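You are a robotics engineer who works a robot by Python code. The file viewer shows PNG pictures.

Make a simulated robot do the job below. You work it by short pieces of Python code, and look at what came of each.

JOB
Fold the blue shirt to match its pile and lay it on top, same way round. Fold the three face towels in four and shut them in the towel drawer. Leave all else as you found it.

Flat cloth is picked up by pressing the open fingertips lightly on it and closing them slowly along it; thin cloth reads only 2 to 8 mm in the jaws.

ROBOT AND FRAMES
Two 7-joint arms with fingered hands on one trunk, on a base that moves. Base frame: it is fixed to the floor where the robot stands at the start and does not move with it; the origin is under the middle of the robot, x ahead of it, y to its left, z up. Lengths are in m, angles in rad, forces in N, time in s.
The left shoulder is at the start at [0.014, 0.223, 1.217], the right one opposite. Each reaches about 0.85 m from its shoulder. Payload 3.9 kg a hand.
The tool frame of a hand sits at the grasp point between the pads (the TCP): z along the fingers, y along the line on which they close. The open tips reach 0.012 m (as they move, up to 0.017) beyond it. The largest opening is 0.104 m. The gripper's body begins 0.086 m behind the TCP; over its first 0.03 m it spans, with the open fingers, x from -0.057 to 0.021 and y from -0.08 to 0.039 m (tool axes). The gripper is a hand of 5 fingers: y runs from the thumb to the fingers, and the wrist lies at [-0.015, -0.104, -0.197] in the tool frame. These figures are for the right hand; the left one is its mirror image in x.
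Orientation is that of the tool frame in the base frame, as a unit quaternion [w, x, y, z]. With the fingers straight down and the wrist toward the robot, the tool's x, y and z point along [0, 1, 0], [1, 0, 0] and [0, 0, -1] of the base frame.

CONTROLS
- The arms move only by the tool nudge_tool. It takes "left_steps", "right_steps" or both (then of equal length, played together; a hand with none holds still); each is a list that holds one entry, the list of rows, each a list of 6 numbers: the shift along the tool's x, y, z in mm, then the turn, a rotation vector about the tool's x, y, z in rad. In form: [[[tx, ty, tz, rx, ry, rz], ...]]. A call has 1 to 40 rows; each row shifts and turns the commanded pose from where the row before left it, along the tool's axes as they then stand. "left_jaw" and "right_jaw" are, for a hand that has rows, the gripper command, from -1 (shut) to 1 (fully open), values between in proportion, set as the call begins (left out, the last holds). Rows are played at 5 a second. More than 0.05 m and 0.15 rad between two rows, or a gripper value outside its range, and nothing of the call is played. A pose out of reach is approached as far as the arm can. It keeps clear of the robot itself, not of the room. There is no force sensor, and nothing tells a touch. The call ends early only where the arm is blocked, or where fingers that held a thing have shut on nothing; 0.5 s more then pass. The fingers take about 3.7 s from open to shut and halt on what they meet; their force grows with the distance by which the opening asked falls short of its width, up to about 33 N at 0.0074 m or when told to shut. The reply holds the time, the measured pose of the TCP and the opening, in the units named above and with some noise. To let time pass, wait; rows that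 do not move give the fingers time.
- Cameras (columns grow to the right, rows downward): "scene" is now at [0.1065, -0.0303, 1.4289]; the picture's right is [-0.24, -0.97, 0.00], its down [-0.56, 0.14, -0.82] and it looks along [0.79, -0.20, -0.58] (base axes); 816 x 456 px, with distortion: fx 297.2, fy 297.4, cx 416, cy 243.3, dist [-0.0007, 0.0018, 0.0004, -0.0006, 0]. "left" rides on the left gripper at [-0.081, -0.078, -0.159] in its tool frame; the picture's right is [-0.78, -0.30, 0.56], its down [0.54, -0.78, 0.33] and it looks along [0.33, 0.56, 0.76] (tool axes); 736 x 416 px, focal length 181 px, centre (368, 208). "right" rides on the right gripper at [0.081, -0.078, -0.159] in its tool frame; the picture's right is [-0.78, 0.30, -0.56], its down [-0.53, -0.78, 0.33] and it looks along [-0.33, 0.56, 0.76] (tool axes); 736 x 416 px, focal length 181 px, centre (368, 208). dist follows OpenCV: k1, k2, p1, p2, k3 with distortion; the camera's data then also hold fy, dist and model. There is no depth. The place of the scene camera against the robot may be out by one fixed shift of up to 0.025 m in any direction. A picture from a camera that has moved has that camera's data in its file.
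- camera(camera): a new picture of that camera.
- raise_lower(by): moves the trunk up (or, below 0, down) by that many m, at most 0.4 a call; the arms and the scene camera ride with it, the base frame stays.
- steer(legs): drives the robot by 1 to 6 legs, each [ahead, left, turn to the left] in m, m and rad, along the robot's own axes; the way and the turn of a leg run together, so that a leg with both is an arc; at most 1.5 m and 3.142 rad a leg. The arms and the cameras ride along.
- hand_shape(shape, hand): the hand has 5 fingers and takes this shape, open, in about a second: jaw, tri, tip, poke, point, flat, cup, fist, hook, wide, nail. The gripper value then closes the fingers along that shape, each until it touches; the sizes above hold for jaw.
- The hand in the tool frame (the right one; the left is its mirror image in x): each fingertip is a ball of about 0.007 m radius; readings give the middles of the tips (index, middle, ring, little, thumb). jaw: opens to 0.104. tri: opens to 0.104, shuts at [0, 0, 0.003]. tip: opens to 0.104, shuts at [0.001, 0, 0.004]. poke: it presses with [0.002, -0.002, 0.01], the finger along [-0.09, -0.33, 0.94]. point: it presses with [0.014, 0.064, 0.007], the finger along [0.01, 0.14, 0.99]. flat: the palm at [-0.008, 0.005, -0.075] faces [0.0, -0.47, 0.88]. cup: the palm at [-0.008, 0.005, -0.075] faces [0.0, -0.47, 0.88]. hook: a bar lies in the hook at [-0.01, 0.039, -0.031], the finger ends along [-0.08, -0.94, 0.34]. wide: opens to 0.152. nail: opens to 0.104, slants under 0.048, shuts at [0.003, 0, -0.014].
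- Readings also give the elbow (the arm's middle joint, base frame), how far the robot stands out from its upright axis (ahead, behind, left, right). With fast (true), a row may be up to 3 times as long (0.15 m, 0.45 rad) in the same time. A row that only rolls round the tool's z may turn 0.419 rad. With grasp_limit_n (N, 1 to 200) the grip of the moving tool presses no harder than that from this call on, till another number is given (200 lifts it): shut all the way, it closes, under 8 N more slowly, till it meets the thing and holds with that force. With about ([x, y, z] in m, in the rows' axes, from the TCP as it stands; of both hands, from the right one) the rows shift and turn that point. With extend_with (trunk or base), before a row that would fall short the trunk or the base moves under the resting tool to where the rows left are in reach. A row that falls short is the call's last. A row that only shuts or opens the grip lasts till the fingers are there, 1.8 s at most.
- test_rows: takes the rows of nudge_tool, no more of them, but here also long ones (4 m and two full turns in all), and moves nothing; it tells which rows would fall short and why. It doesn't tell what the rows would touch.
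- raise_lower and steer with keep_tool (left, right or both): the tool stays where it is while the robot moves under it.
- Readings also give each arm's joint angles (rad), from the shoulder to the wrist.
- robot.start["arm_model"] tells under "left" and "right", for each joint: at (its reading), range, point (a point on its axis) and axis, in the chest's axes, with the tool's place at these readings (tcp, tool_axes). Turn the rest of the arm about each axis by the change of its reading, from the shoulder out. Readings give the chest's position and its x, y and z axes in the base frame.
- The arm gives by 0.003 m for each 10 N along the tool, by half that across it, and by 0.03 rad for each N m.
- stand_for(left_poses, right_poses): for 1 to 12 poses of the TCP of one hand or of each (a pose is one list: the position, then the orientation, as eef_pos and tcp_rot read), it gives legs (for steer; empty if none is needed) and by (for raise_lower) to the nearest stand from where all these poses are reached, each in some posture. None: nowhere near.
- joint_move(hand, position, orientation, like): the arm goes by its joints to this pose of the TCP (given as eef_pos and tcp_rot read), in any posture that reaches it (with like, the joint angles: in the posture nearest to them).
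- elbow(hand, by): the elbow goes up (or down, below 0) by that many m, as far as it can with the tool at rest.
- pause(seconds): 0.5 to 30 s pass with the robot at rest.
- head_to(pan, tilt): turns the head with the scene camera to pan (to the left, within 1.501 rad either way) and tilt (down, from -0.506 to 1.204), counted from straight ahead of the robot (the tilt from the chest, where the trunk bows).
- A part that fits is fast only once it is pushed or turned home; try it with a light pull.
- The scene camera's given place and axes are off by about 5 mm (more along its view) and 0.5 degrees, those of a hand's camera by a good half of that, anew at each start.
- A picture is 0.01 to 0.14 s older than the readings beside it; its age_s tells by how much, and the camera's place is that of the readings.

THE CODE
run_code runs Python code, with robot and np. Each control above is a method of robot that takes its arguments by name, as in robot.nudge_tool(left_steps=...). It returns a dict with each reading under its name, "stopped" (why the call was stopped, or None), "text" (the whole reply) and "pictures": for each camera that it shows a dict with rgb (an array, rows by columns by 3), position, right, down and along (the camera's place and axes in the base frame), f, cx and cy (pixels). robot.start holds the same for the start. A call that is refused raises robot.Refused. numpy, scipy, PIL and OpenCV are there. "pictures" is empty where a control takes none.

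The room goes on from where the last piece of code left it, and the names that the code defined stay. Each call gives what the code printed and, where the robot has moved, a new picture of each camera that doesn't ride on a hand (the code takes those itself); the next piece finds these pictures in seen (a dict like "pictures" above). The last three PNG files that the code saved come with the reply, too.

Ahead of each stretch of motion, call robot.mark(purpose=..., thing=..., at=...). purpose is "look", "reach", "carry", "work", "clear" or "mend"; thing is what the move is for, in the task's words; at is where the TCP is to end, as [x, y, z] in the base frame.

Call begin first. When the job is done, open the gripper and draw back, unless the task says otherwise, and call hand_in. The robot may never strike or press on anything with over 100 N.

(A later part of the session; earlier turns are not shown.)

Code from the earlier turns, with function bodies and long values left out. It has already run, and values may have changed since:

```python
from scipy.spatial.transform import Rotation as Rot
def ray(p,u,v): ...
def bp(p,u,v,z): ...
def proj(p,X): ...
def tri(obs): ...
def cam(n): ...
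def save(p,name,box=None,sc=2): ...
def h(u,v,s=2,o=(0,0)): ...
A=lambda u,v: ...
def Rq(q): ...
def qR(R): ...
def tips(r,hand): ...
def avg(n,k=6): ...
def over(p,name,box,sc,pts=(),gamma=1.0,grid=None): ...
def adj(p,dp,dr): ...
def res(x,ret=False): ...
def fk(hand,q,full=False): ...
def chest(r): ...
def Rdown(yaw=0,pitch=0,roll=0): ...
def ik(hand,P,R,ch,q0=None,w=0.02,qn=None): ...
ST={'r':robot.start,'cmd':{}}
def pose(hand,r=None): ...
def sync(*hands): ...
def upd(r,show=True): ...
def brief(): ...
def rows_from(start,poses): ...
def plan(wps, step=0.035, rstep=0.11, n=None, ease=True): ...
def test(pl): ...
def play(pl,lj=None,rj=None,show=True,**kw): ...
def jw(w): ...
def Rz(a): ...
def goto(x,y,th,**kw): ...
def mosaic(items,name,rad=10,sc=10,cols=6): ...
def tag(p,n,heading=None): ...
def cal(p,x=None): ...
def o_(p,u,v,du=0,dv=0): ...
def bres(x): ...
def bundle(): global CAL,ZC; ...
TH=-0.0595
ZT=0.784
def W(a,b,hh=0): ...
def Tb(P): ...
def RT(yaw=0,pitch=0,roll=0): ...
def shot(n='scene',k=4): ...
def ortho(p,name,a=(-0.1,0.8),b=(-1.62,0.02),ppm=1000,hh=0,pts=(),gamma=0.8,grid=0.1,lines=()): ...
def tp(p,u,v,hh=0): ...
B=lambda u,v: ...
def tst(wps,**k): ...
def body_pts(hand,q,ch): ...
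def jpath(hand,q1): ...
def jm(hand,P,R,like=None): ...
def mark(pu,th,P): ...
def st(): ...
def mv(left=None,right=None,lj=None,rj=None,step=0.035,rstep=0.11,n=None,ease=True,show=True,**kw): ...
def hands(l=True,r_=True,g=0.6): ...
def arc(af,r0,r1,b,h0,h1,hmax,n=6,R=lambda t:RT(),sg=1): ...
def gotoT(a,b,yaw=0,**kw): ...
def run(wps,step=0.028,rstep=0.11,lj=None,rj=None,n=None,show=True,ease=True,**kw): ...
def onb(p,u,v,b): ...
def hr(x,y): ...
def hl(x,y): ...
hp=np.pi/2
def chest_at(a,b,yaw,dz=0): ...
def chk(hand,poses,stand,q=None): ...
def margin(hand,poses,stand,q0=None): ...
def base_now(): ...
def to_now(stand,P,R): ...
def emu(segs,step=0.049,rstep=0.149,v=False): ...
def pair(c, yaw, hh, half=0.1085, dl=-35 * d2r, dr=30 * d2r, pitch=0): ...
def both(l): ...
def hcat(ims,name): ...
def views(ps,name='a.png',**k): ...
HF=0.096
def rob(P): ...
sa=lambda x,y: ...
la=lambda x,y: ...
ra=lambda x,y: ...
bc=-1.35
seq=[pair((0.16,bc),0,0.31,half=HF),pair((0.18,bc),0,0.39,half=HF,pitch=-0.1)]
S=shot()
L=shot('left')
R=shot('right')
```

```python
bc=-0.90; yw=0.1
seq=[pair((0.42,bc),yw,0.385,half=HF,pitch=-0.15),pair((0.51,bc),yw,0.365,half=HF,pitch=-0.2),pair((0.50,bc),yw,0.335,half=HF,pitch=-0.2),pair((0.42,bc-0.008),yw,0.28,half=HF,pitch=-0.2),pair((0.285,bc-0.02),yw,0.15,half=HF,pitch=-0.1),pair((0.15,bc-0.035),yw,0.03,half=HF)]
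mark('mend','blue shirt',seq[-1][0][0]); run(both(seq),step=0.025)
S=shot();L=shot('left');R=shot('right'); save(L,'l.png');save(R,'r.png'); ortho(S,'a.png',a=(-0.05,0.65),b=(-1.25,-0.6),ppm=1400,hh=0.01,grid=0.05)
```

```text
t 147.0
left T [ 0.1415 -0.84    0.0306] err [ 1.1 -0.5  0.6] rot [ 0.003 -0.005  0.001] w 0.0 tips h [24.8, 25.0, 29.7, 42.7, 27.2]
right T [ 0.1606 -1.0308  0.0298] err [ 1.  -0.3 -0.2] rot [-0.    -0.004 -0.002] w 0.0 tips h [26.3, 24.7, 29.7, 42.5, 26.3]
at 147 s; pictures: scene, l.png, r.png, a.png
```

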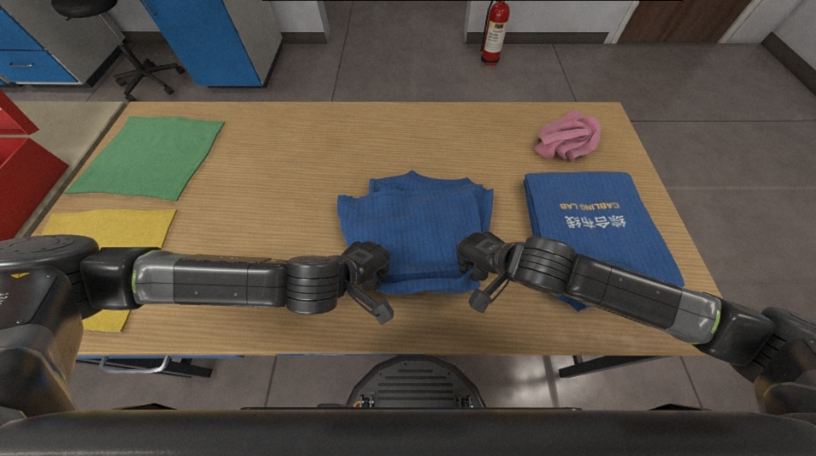

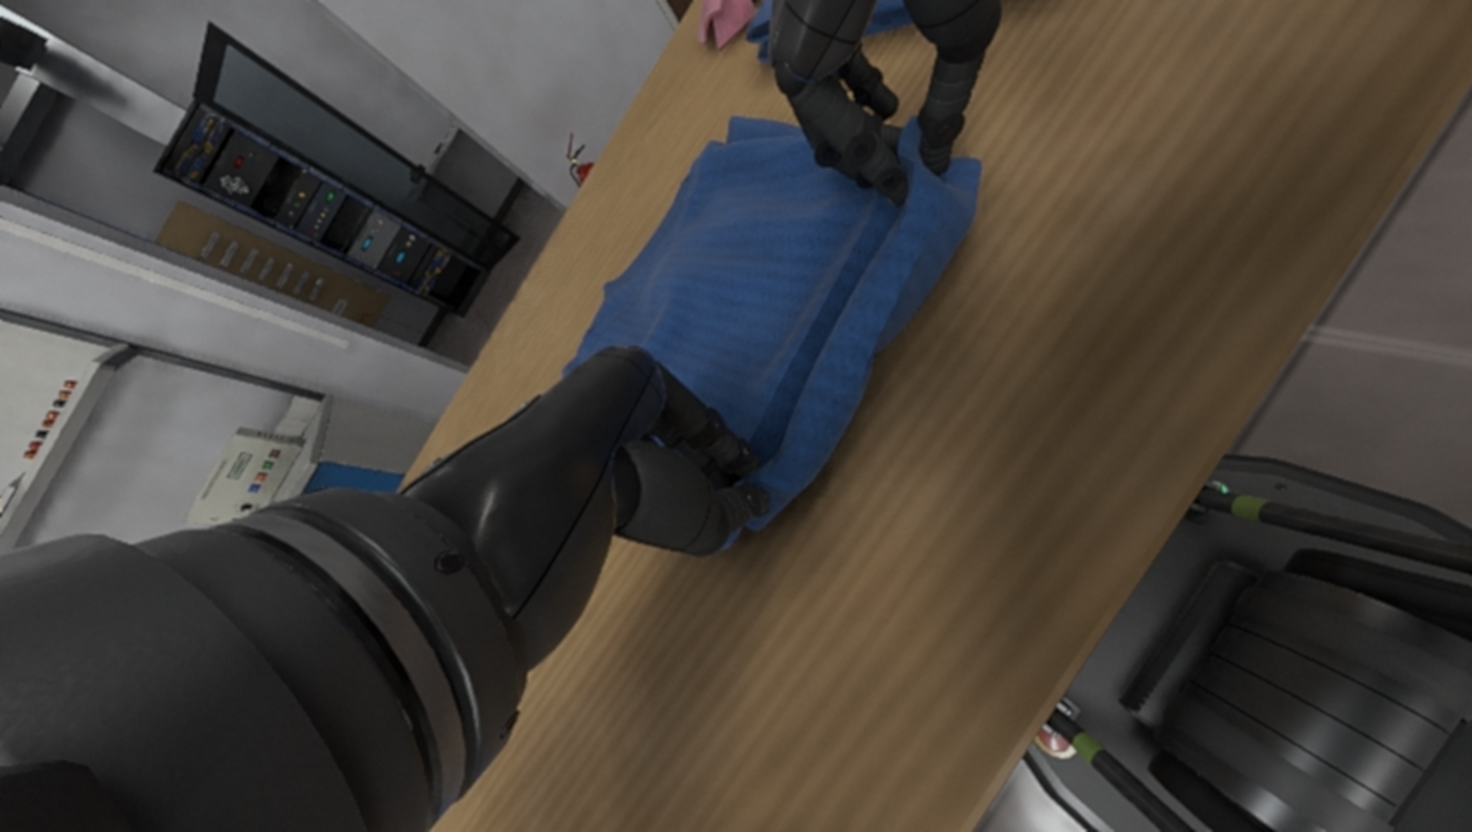

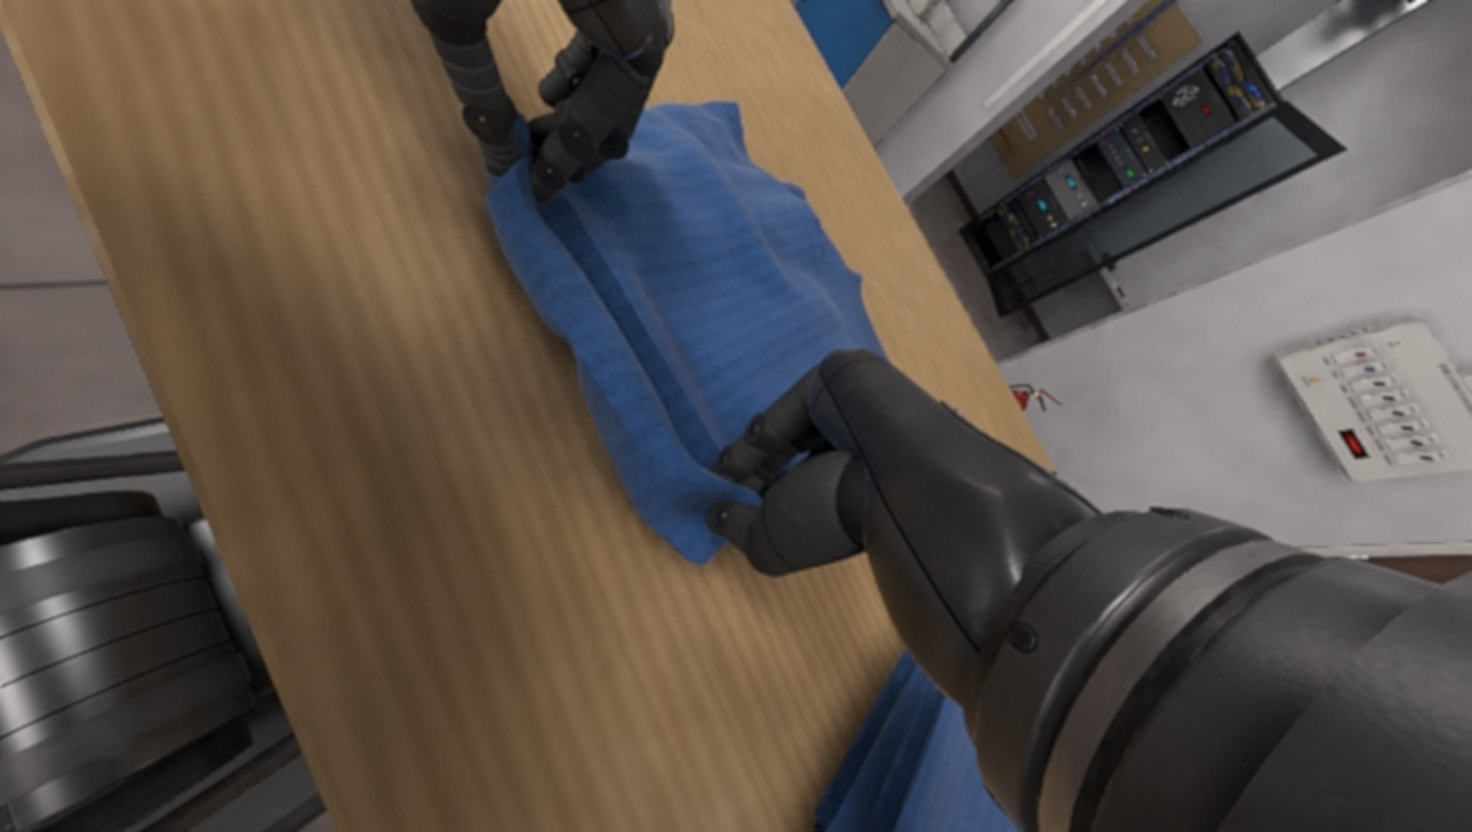

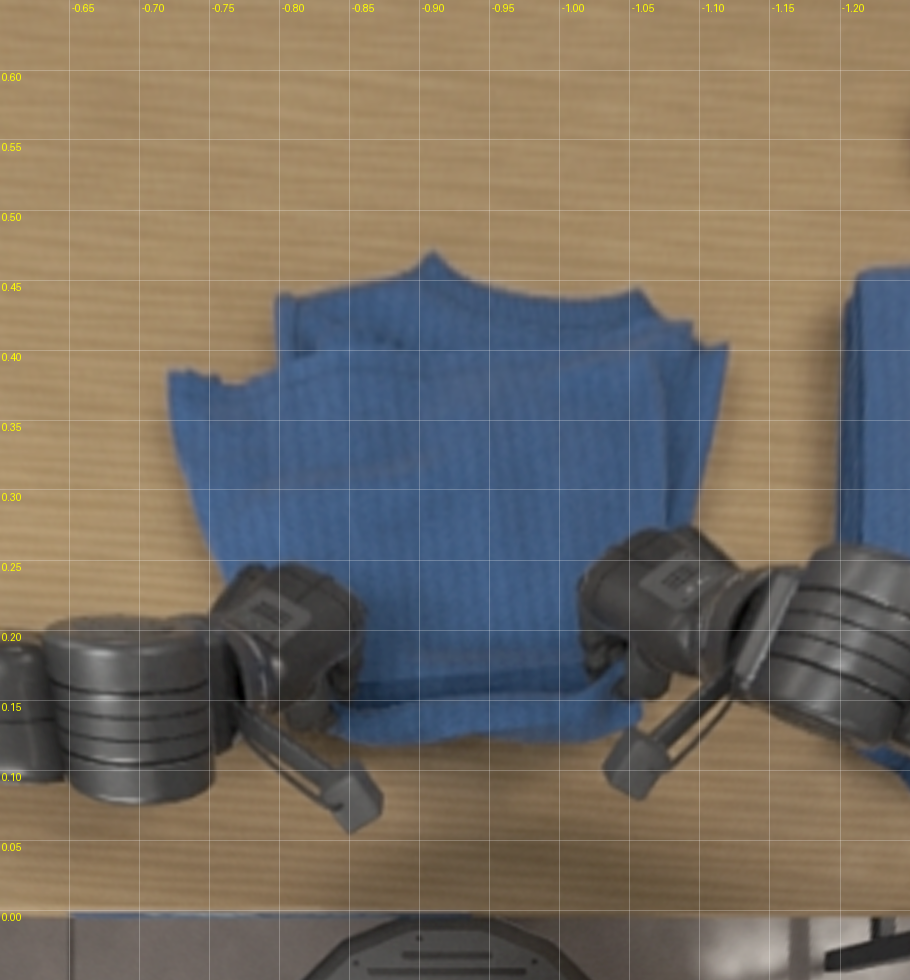

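```python
def pair2(c,yaw,hh,half=0.1,pitch=0,roll=0.12):
    n=np.array([-np.sin(yaw),np.cos(yaw)]); Rp=Rot.from_rotvec(Rz(TH+yaw)@np.array([0,pitch,0])).as_matrix()
    return (W(*(np.array(c)+half*n),hh),Rp@RT(yaw,0,-roll)),(W(*(np.array(c)-half*n),hh),Rp@RT(yaw,0,roll))
print('collar-end grip')
for th_,c in((0,(0.215,-0.51)),(0.2,(0.29,-0.51))):
  y0=hp-th_
  for stand in[(-0.19,-0.8,0.5),(-0.19,-0.8,0.7),(-0.19,-0.9,0.8),(-0.19,-0.7,0.5)]:
    seq=[pair2(c,y0,0.07),pair2(c,y0,0.015),pair2((c[0],c[1]-0.06),y0,0.15),pair2((c[0],c[1]-0.1),y0-0.3,0.3)]
    print(th_,stand,emu([(stand,both(seq))]))
print('laying along b')
for stand in[(-0.19,-0.75,0.6),(-0.19,-0.8,0.6),(-0.19,-0.8,0.4),(-0.19,-0.85,0.7)]:
    y0=hp-0.1
    seq=[pair((0.2,-0.6),0.8,0.37,half=HF),pair((0.27,-0.43),y0,0.35,half=HF,pitch=-0.2),pair((0.255,-0.6),y0,0.18,half=HF,pitch=-0.1),pair((0.24,-0.76),y0,0.03,half=HF)]
    print(stand,emu([(stand,both(seq))]))
```

```text
collar-end grip
0 (-0.19, -0.8, 0.5) (19, 'every row is in reach')
0 (-0.19, -0.8, 0.7) (17, 'every row is in reach')
0 (-0.19, -0.9, 0.8) (17, 'every row is in reach')
0 (-0.19, -0.7, 0.5) (19, 'every row is in reach')
0.2 (-0.19, -0.8, 0.5) (17, 'every row is in reach')
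0.2 (-0.19, -0.8, 0.7) (16, 'every row is in reach')
0.2 (-0.19, -0.9, 0.8) (15, 'every row is in reach')
0.2 (-0.19, -0.7, 0.5) (17, 'every row is in reach')
laying along b
(-0.19, -0.75, 0.6) (22, "left hand would fall short: row 22 (row 22: the arm would meet the robot's body; short by 0.021 m and 0.017 rad; no clear posture reaches the last pose from here; it does with the base 0.0 m ahead and -0.1 to the left; it does with the tool turned by [-0.262, -0.052, 0.0] rad about the base axes")
(-0.19, -0.8, 0.6) (22, 'every row is in reach')
(-0.19, -0.8, 0.4) (23, 'right hand would fall short: row 12, 13, 14, 15, 16 (row 12: the arm is stretched; short by 0.009 m and 0.017 rad; another posture of the arm reaches the last pose')
(-0.19, -0.85, 0.7) (23, 'right hand would fall short: row 13, 14 (row 13: the arm is stretched; short by 0.007 m and 0.035 rad; another posture of the arm reaches the last pose')
at 147 s; pictures: scene
```

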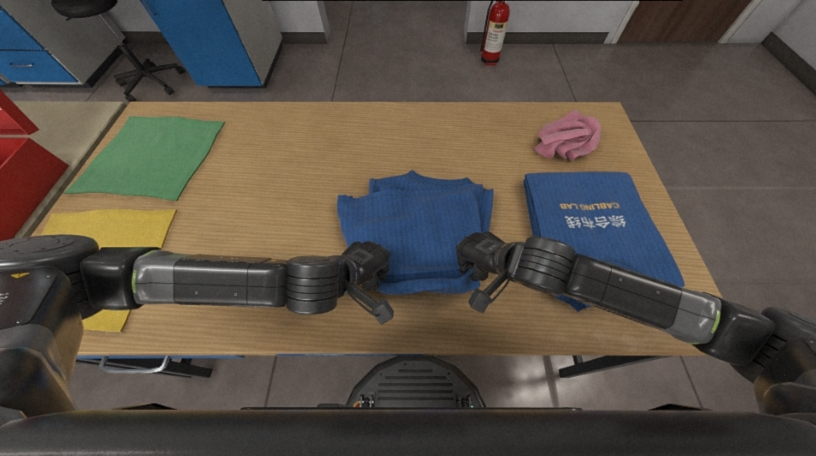

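```python
def laypath(y0,ca=0.255,b1=-0.77):
    d=np.array([np.cos(y0),np.sin(y0)]); c=np.array([ca,b1])
    return [pair(c+0.25*d-[0.03,0.05],y0-0.45,0.37,half=HF,pitch=-0.1),pair(c+0.345*d,y0,0.345,half=HF,pitch=-0.25),pair(c+0.27*d,y0,0.28,half=HF,pitch=-0.2),pair(c+0.135*d,y0,0.15,half=HF,pitch=-0.1),pair(c,y0,0.028,half=HF)]
up=[pair((0.2,-0.93),0.1,0.2,half=HF),pair((0.25,-0.92),0.2,0.375,half=HF,pitch=-0.1)]
now=(*Tb([*ST['r']['robot x, y, heading'][:2],0])[:2],ST['r']['robot x, y, heading'][2]-TH)
for y0 in(1.7,1.6):
  for stand in[(-0.19,-0.8,0.6),(-0.19,-0.82,0.75),(-0.17,-0.82,0.65)]:
    print(y0,stand,emu([(now,both(up)),(stand,both(laypath(y0)))]))
```

```text
1.7 (-0.19, -0.8, 0.6) (24, "left hand would fall short: row 24 (row 24: the arm would meet the robot's body; short by 0.027 m and 0.017 rad; no clear posture reaches the last pose from here; it does with the base 0.0 m ahead and -0.1 to the left; it does with the tool turned by [-0.471, -0.209, 0.0] rad about the base axes")
1.7 (-0.19, -0.82, 0.75) (23, "left hand would fall short: row 22, 23 (row 22: the arm would meet the robot's body; short by 0.009 m and 0.0 rad; no clear posture reaches the last pose from here; it does with the base 0.0 m ahead and -0.1 to the left; it does with the tool turned by [-0.506, -0.14, 0.0] rad about the base axes")
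1.7 (-0.17, -0.82, 0.65) (24, "left hand would fall short: row 24 (row 24: the arm would meet the robot's body; short by 0.009 m and 0.0 rad; no clear posture reaches the last pose from here; it does with the base 0.0 m ahead and -0.1 to the left; it does with the tool turned by [-0.244, -0.087, 0.0] rad about the base axes")
1.6 (-0.19, -0.8, 0.6) (24, "left hand would fall short: row 24 (row 24: the arm would meet the robot's body; short by 0.006 m and 0.0 rad; no clear posture reaches the last pose from here; it does with the base 0.0 m ahead and -0.1 to the left; it does with the tool turned by [-0.489, -0.175, 0.0] rad about the base axes")
1.6 (-0.19, -0.82, 0.75) (24, "left hand would fall short: row 24 (row 24: the arm would meet the robot's body; short by 0.036 m and 0.017 rad; no clear posture reaches the last pose from here; it does with the base 0.0 m ahead and -0.1 to the left; it does with the tool turned by [-0.524, -0.087, 0.0] rad about the base axes")
1.6 (-0.17, -0.82, 0.65) (23, 'every row is in reach')
at 147 s; pictures: scene
```

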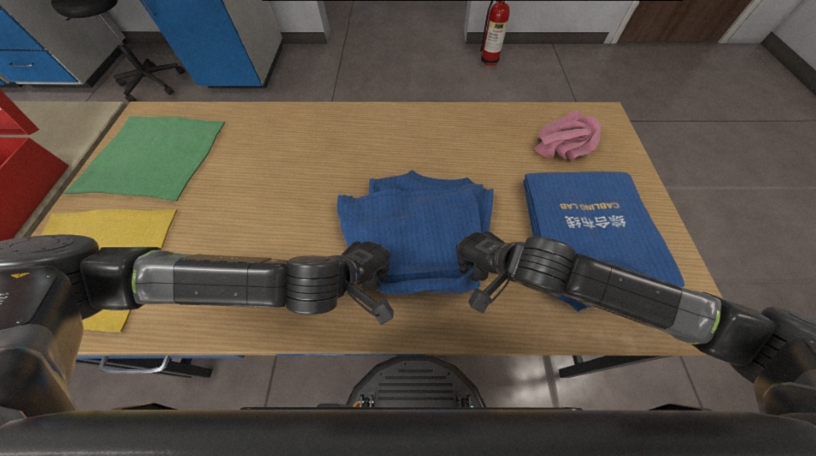

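```python
def laypath(y0,ca=0.215,b1=-0.79):
    d=np.array([np.cos(y0),np.sin(y0)]); c=np.array([ca,b1])
    return [pair(c+0.27*d+[-0.03,0.0],y0+0.3,0.37,half=HF,pitch=-0.1),pair(c+0.345*d,y0,0.345,half=HF,pitch=-0.25),pair(c+0.27*d,y0,0.28,half=HF,pitch=-0.2),pair(c+0.135*d,y0,0.15,half=HF,pitch=-0.1),pair(c,y0,0.028,half=HF)]
up=[pair((0.2,-0.93),0.05,0.2,half=HF),pair((0.26,-0.93),-0.15,0.375,half=HF,pitch=-0.1)]
for y0 in(-1.29,):
  for stand in[(-0.19,-0.75,-0.5),(-0.19,-0.72,-0.6),(-0.17,-0.78,-0.35),(-0.17,-0.8,-0.2)]:
    print(y0,stand,emu([(now,both(up)),(stand,both(laypath(y0)))]))
print('no drive',emu([(now,both(up+laypath(-1.29)))]))
```

```text
-1.29 (-0.19, -0.75, -0.5) (23, 'left hand would fall short: row 13, 14 (row 13: the arm is stretched; short by 0.017 m and 0.052 rad; another posture of the arm reaches the last pose')
-1.29 (-0.19, -0.72, -0.6) (23, 'left hand would fall short: row 13, 14 (row 13: the arm is stretched; short by 0.013 m and 0.035 rad; another posture of the arm reaches the last pose')
-1.29 (-0.17, -0.78, -0.35) (23, 'left hand would fall short: row 13, 14 (row 13: the arm is stretched; short by 0.013 m and 0.035 rad; another posture of the arm reaches the last pose')
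-1.29 (-0.17, -0.8, -0.2) (24, 'left hand would fall short: row 14, 15, 16 (row 14: the arm is stretched; short by 0.034 m and 0.087 rad; another posture of the arm reaches the last pose')
no drive (26, 'left hand would fall short: row 16, 17 (row 16: the arm is stretched; short by 0.025 m and 0.087 rad; another posture of the arm reaches the last pose')
at 147 s; pictures: scene
```

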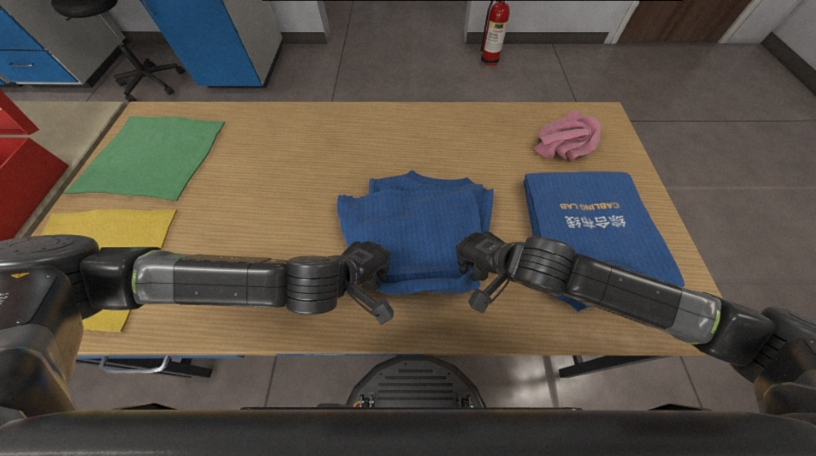

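```python
seq=[pair((0.2,-0.93),0.05,0.2,half=HF),pair((0.26,-0.95),-0.3,0.37,half=HF,pitch=-0.1),pair((0.27,-1.085),-1.15,0.345,half=HF,pitch=-0.3),pair((0.26,-1.02),-1.25,0.28,half=HF,pitch=-0.25),pair((0.237,-0.89),-1.29,0.15,half=HF,pitch=-0.1),pair((0.215,-0.755),-1.29,0.026,half=HF)]
pl=tst(both(seq),step=0.03,rstep=0.1)
```

```text
39 every row is in reach
at 147 s; pictures: scene
```

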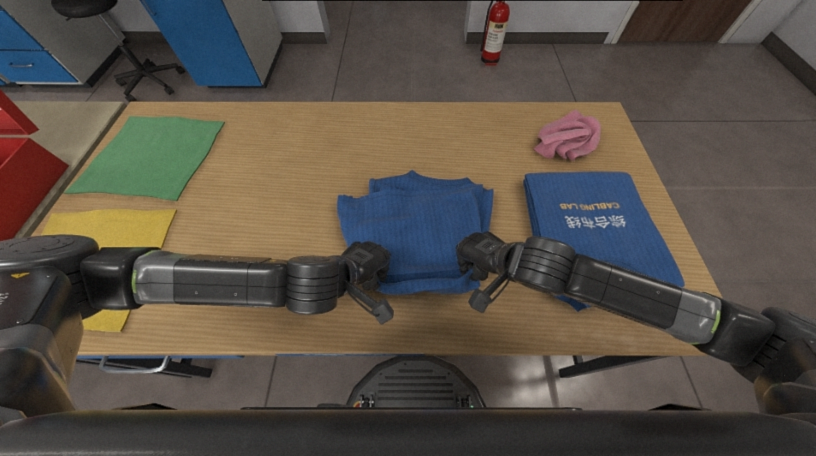

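```python
mark('mend','blue shirt',seq[-1][0][0]); play(pl,show=False); st()
S=shot();L=shot('left');R=shot('right'); save(L,'l.png');save(R,'r.png'); ortho(S,'a.png',a=(-0.05,0.55),b=(-1.25,-0.6),ppm=1400,hh=0.01,grid=0.05)
```

```text
left T [ 0.3087 -0.7297  0.0267] err [ 1.5 -1.3  0.7] rot [-0.001 -0.004  0.001] w 0.0 tips h [22.3, 22.3, 25.8, 38.8, 23.8]
right T [ 0.1241 -0.7813  0.0261] err [1.3 0.3 0.1] rot [-0.007 -0.005 -0.004] w 0.0 tips h [21.5, 21.0, 26.8, 38.8, 22.3]
at 157 s; pictures: scene, l.png, r.png, a.png
```

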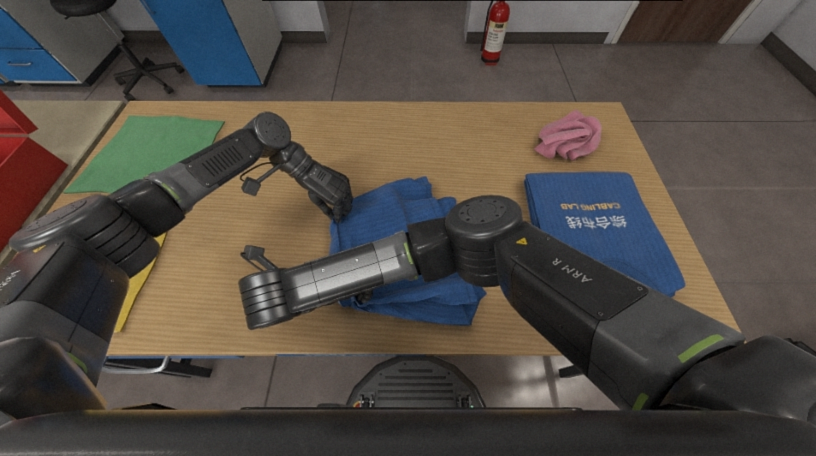

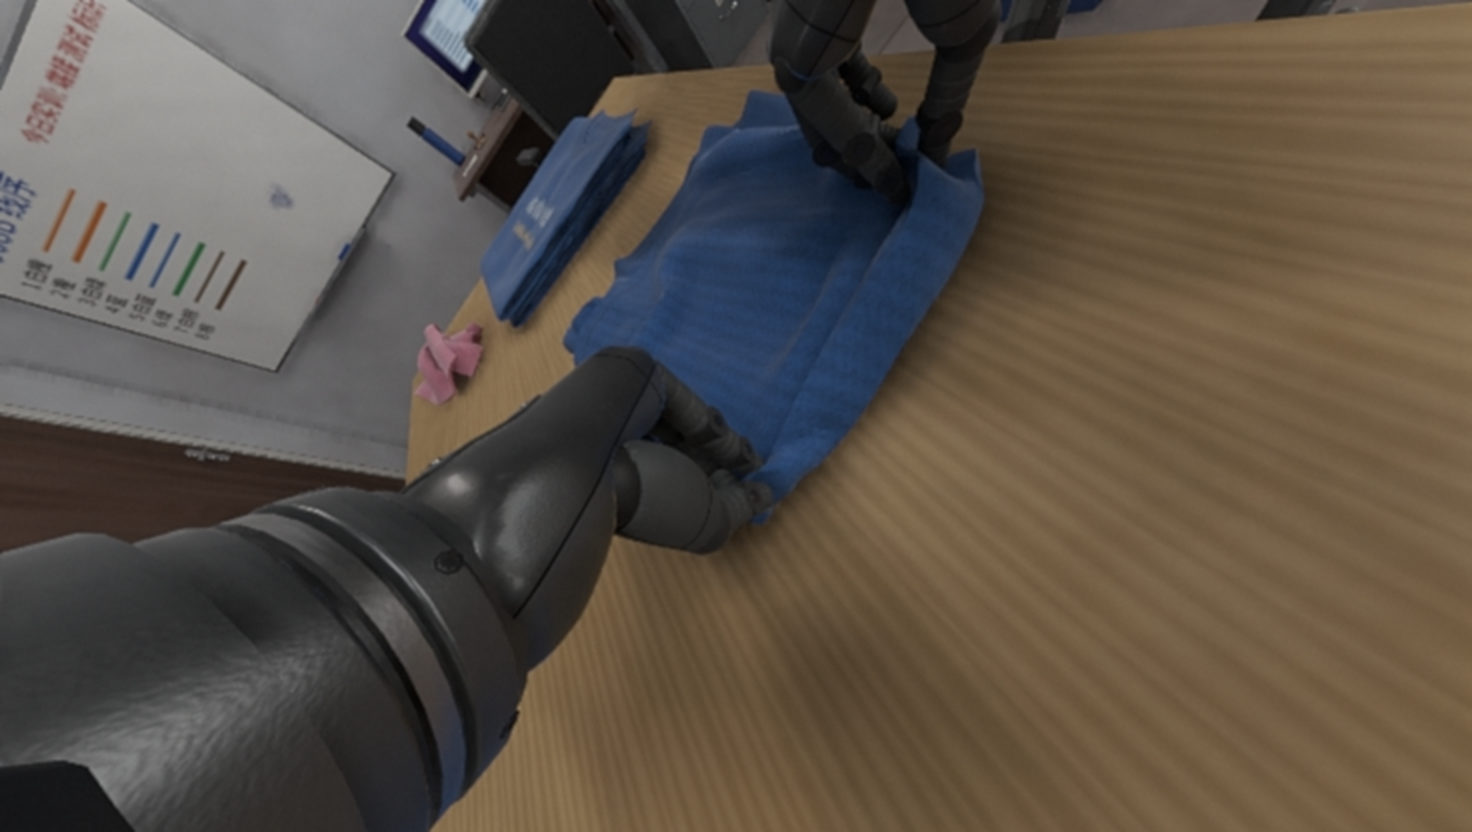

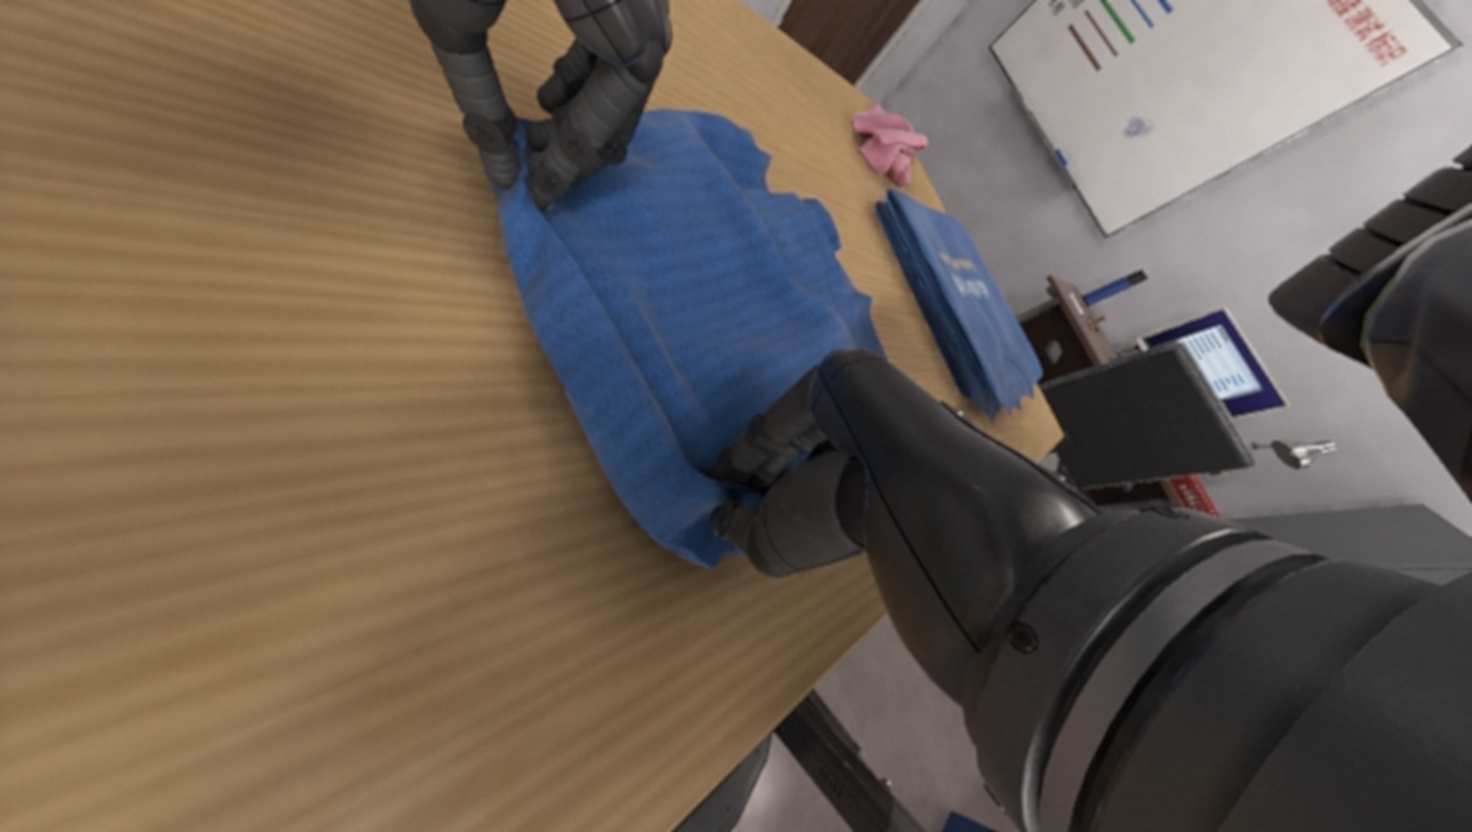

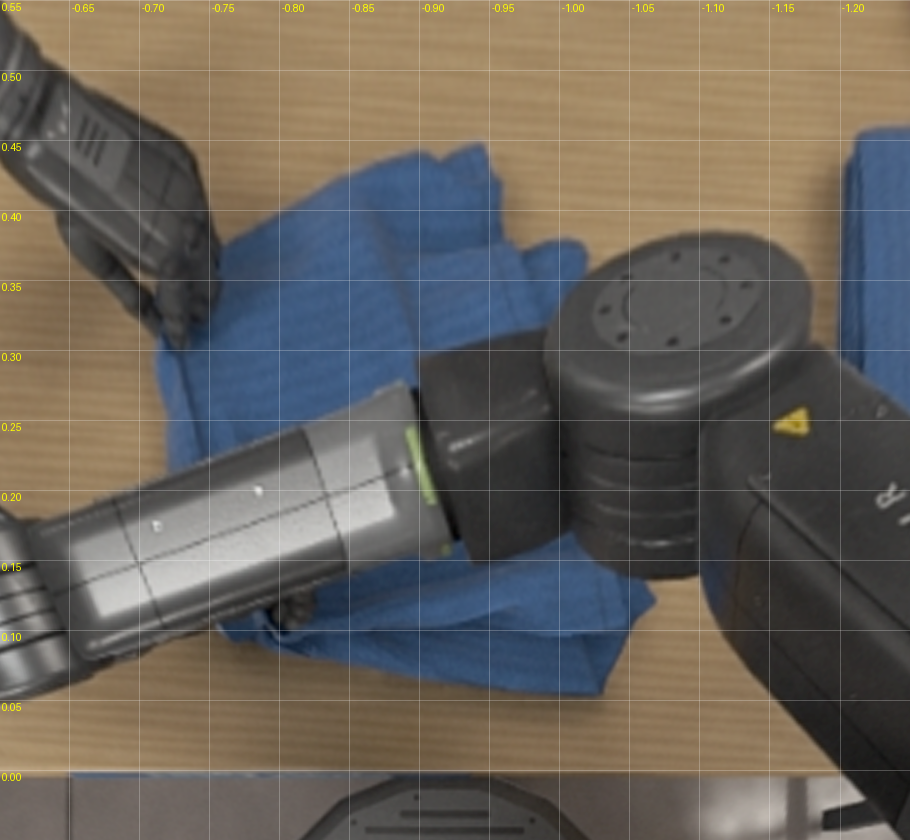

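```python
def shifted(hd,d,hh=None):
    P,R=ST['cmd'][hd]; y=R[:,1].copy(); y[2]=0; y/=np.linalg.norm(y); P=P+d*y
    if hh is not None: P[2]=ZT+hh
    return P,R
mark('mend','blue shirt',shifted('left',-0.024,0.02)[0])
mv([shifted('left',-0.024,0.019)],[shifted('right',-0.024,0.019)],n=8,ease=False,lj=0.046,rj=0.046)
wl=[shifted('left',-0.005,0.08),(W(0.43,-0.72,0.10),RT(-1.2))]
wr=[shifted('right',-0.005,0.08),(W(0.16,-1.16,0.10),RT(0.9))]
run({'left':wl,'right':wr},step=0.04,rstep=0.14)
S=shot(k=8);L=shot('left');R=shot('right'); save(L,'l.png');save(R,'r.png'); ortho(S,'a.png',a=(-0.05,0.55),b=(-1.25,-0.6),ppm=1600,hh=0.01,grid=0.05,gamma=0.65)
```

```text
t 158.7
left T [ 0.3125 -0.7186  0.0222] err [ -2.5 -12.9   3.2] rot [-0.    -0.002  0.001] w 0.0465 tips h [17.5, 18.1, 22.2, 33.8, 19.2]
right T [ 0.1178 -0.7769  0.0236] err [ 12.3 -11.9   4.6] rot [ 0.001 -0.002 -0.004] w 0.0471 tips h [19.7, 20.8, 23.6, 35.1, 19.7]
Traceback (most recent call last):
  File "code62", line 10, in <module>
    run({'left':wl,'right':wr},step=0.04,rstep=0.14)
    ~~~^^^^^^^^^^^^^^^^^^^^^^^^^^^^^^^^^^^^^^^^^^^^^
  File "code29", line 7, in run
    r=play(pl,lj=None if lj is None else jw(lj),rj=None if rj is None else jw(rj),show=False,**kw)
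  File "code7", line 48, in play
    r=robot.nudge_tool(**a,**kw)
Refused: row 12 steps farther than a row can; nothing moved
at 159 s; pictures: scene
```

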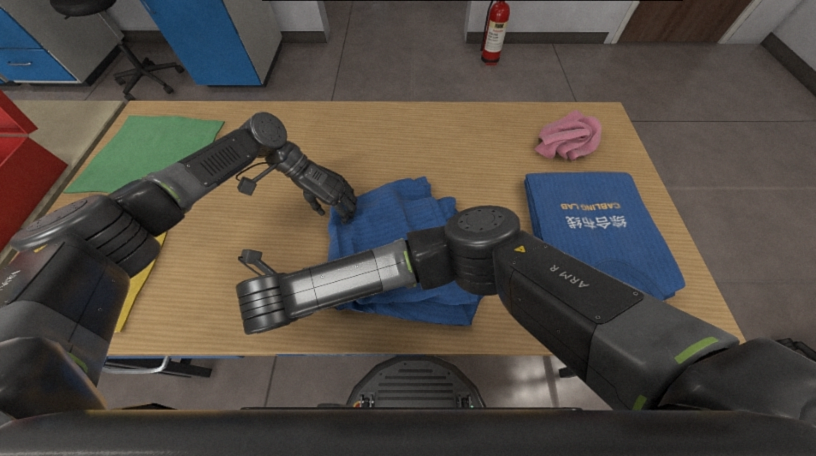

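```python
print(ST['r']['text'])
r=robot.camera(camera='left'); print(r['text'])
print(Tb(ST['cmd']['left'][0]),Tb(ST['cmd']['right'][0]))
```

```text
time_s: 158.7
left_eef_pos: [0.9588, -0.9246, 0.8062]
left_tcp_rot: [0.0, 0.981, -0.193, 0.001]
left_width: 0.0465
left_shape: jaw
left_fingertips: [[-0.0063, 0.0299, 0.0047], [0.0103, 0.0295, 0.0041], [0.0269, 0.0314, 0.0], [0.0422, 0.0338, -0.0115], [0.0007, -0.0323, 0.003]]
left_joint angles: [1.031, 0.616, -1.237, 1.075, 1.838, -1.34, -1.623]
left_elbow: [0.742, -0.714, 1.077]
right_eef_pos: [0.761, -0.9712, 0.8076]
right_tcp_rot: [0.0, 0.932, 0.362, 0.001]
right_width: 0.0471
right_shape: jaw
right_fingertips: [[0.006, 0.0302, 0.0039], [-0.011, 0.0299, 0.0028], [-0.0275, 0.0303, 0.0], [-0.0423, 0.0321, -0.0116], [-0.0008, -0.0304, 0.0039]]
right_joint angles: [1.0, -0.347, -1.805, 1.391, 0.679, -2.016, 2.538]
right_elbow: [0.72, -1.204, 1.047]
right hand out of reach, approached as far as the arm can: row 4 (row 4: the arm would meet the robot's body; short by 0.003 m and 0.0 rad)
left joints allow a turn about the tool's z of: [1.571, -4.189]
right joints allow a turn about the tool's z of: [0.0, -3.316]
trunk travel left (down, up): [-0.332, 0.059]
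robot x, y, heading: [0.4631, -1.0964, -0.064]
stands out: [0.58, 0.35, 0.47, 0.29]
chest position: [0.4394, -1.0901, 1.2173]
chest axes: [[0.9979, -0.0623, -0.0155], [0.0623, 0.9981, -0.0021], [0.0157, 0.0012, 0.9999]]
head pan, tilt: [-0.002, 1.051]
taken
[ 0.315  -0.7057  0.019 ] [ 0.1055 -0.765   0.019 ]
at 159 s; pictures: none, as the robot has not moved
```

```python
_plan=plan
def plan(wps,step=0.035,rstep=0.11,n=None,ease=True):
    pl=_plan(wps,step,rstep,n,ease)
    for _ in range(30):
        rw=np.vstack([rows_from(ST['cmd'][hd],p_) for hd,p_ in pl.items()])
        if np.linalg.norm(rw[:,:3],axis=1).max()<49 and np.linalg.norm(rw[:,3:],axis=1).max()<0.147: break
        pl=_plan(wps,step,rstep,len(next(iter(pl.values())))+1,ease)
    return pl
def play(pl,lj=None,rj=None,show=True,**kw):
    N=len(next(iter(pl.values())))
    for i in range(0,N,40):
        a={hd+'_steps':[rows_from(ST['cmd'][hd],p_[i:i+40])] for hd,p_ in pl.items()}
        if lj is not None and 'left' in pl:a['left_jaw']=lj
        if rj is not None and 'right' in pl:a['right_jaw']=rj
        r=robot.nudge_tool(**a,**kw)
        for hd,p_ in pl.items(): ST['cmd'][hd]=p_[i:i+40][-1]
        upd(r,False)
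        odd=[l for l in r['text'].split('\n') if 'out of reach' in l or 'blocked' in l or 'short' in l]
        if r['stopped'] or odd:
            print('STOPPED',r['stopped'],odd); sync(*pl.keys()); r['stopped']=r['stopped'] or odd[0]; break
    if show: brief()
    return r
def emu(segs,step=0.049,rstep=0.149,v=False):
    w={}
    for stand,wps in segs:
        for hd,l in wps.items(): w.setdefault(hd,[]).extend(to_now(stand,P,R) for P,R in l)
    pl=_plan(w,step,rstep,ease=False)
    if len(next(iter(pl.values())))>40: pl=_plan(w,step,rstep,n=40,ease=False)
    r=robot.test_rows(**{hd+'_steps':[rows_from(ST['cmd'][hd],p_)] for hd,p_ in pl.items()})
    t=' | '.join(l.split('; with extend')[0] for l in r['text'].split('\n') if 'fingertips at' not in l)
    return len(next(iter(pl.values()))),t
sync()
wl=[shifted('left',0.0,0.08),(W(0.43,-0.72,0.10),RT(-1.2))]
wr=[shifted('right',0.01,0.08),(W(0.16,-1.16,0.10),RT(0.9))]
mark('mend','blue shirt',wr[-1][0]); run({'left':wl,'right':wr},step=0.04,rstep=0.13)
S=shot(k=8);L=shot('left');R=shot('right'); save(L,'l.png');save(R,'r.png'); ortho(S,'a.png',a=(-0.05,0.55),b=(-1.25,-0.6),ppm=1600,hh=0.01,grid=0.05,gamma=0.65)
```

```text
t 163.1
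left T [ 0.4304 -0.7195  0.1005] err [0.4 0.5 0.5] rot [ 0.    -0.    -0.006] w 0.0465 tips h [95.8, 96.4, 100.5, 112.0, 97.5]
right T [ 0.1617 -1.1598  0.1002] err [1.7 0.2 0.2] rot [0.    0.    0.006] w 0.0471 tips h [96.3, 97.4, 100.2, 111.8, 96.3]
at 163 s; pictures: scene, l.png, r.png, a.png
```

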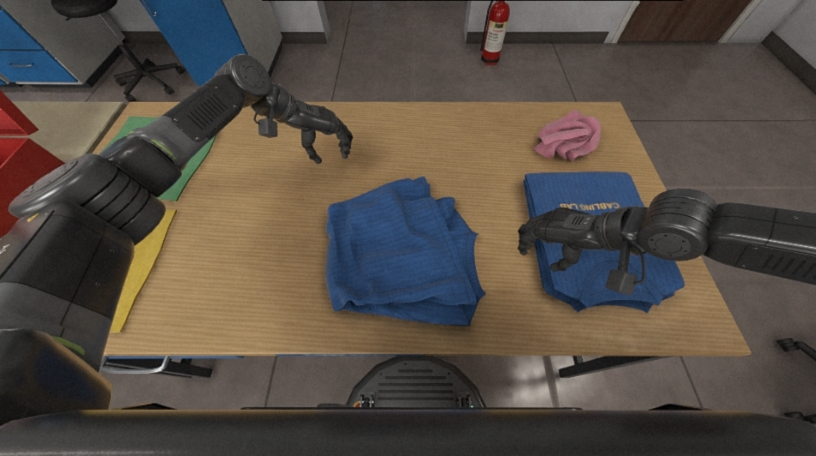

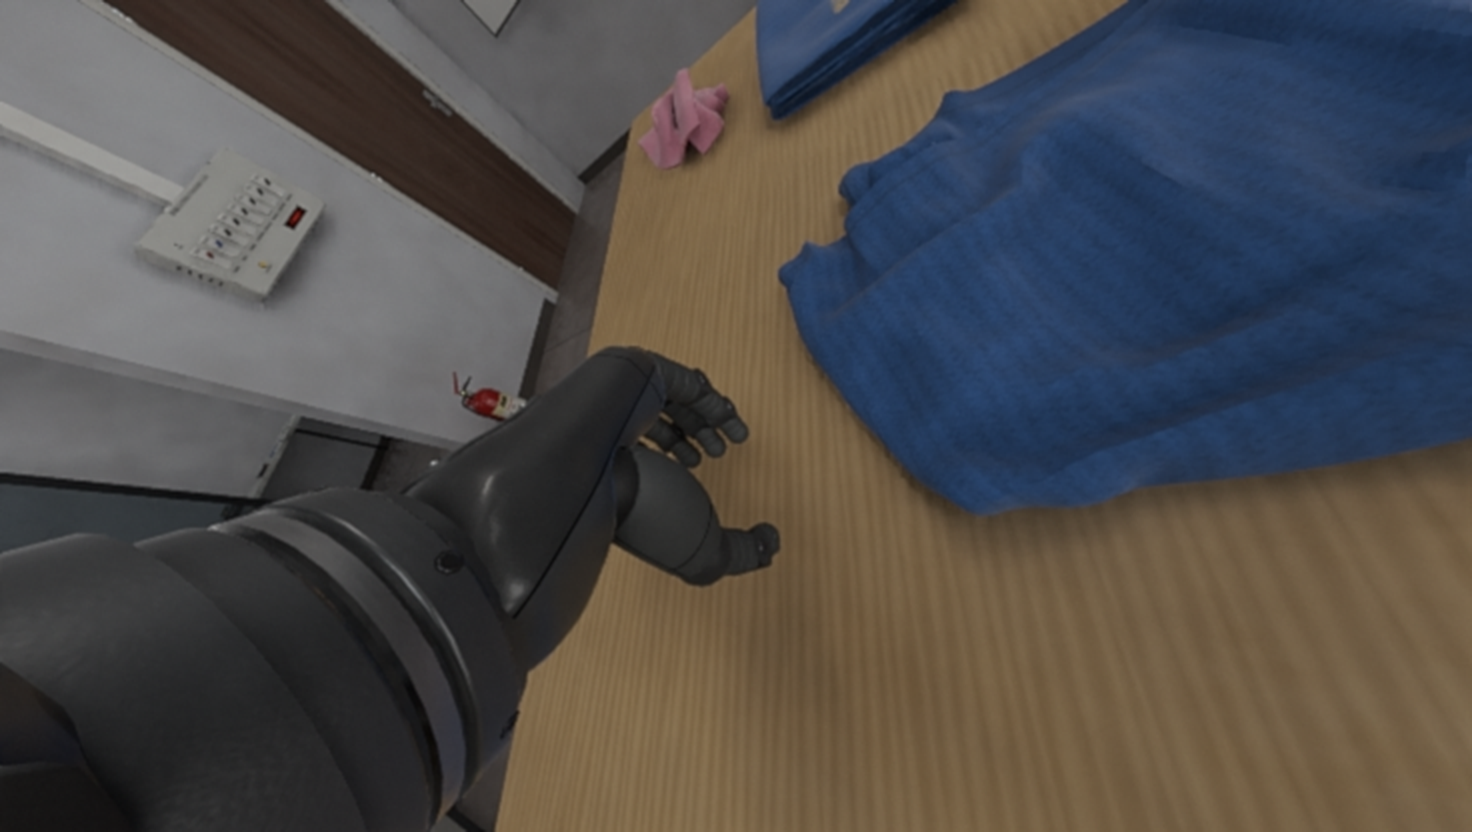

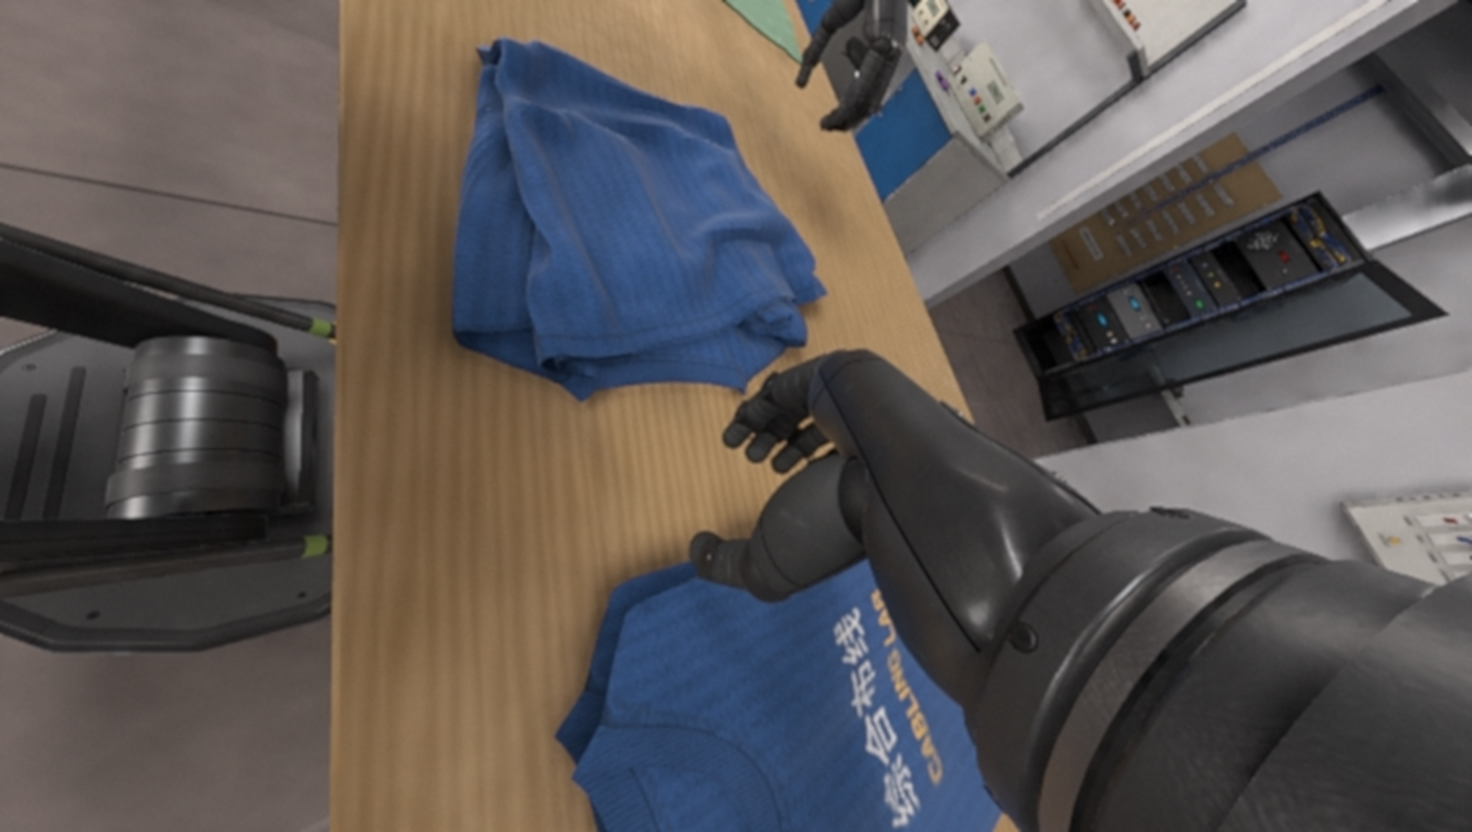

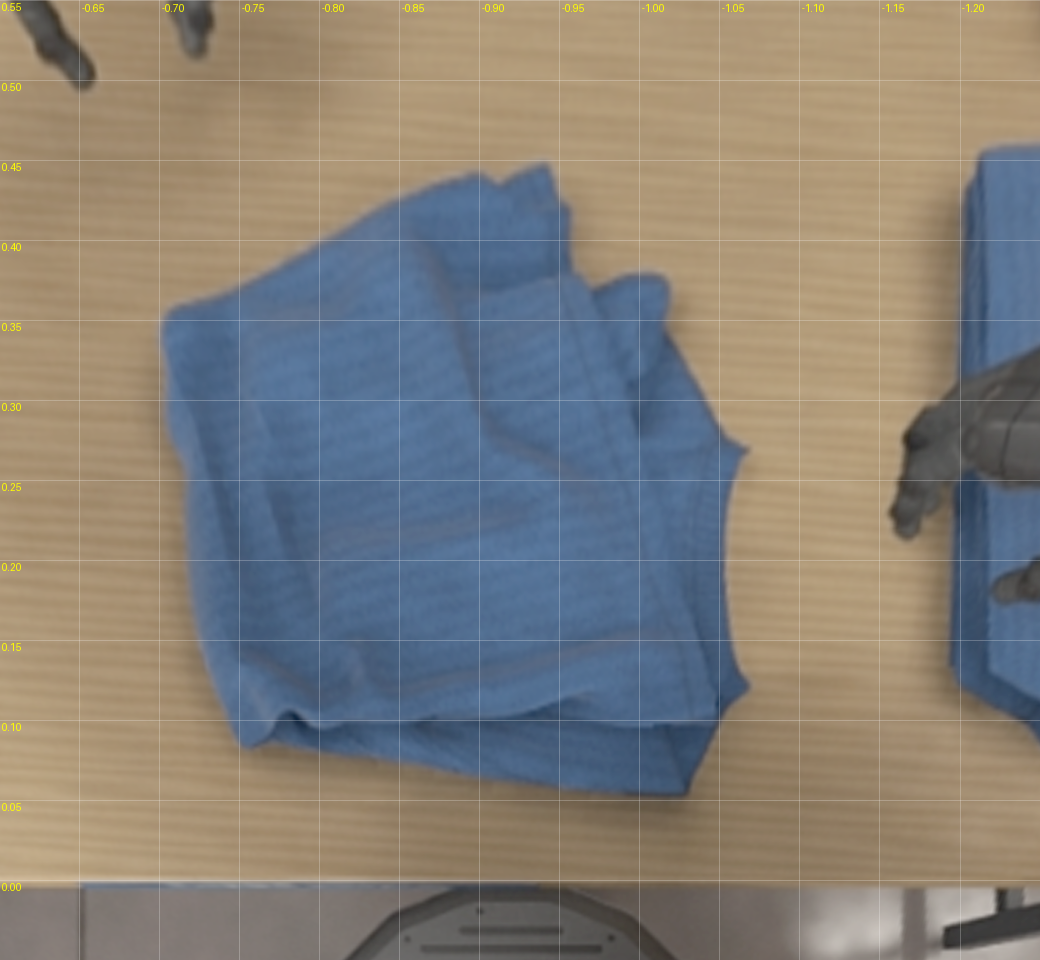

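```python
R=shot('right',8)
hcat([over(S,None,(400,270,500,335),9,[],0.5,10),over(R,None,(215,110,315,210),7,[],0.5,10)],'a.png')
views([S,R],'b.png',a=(0.02,0.22),b=(-1.1,-0.85),ppm=3000,hh=0.012,grid=0.025,gamma=0.55)
```

```text
at 163 s; pictures: a.png, t.png, b.png
```

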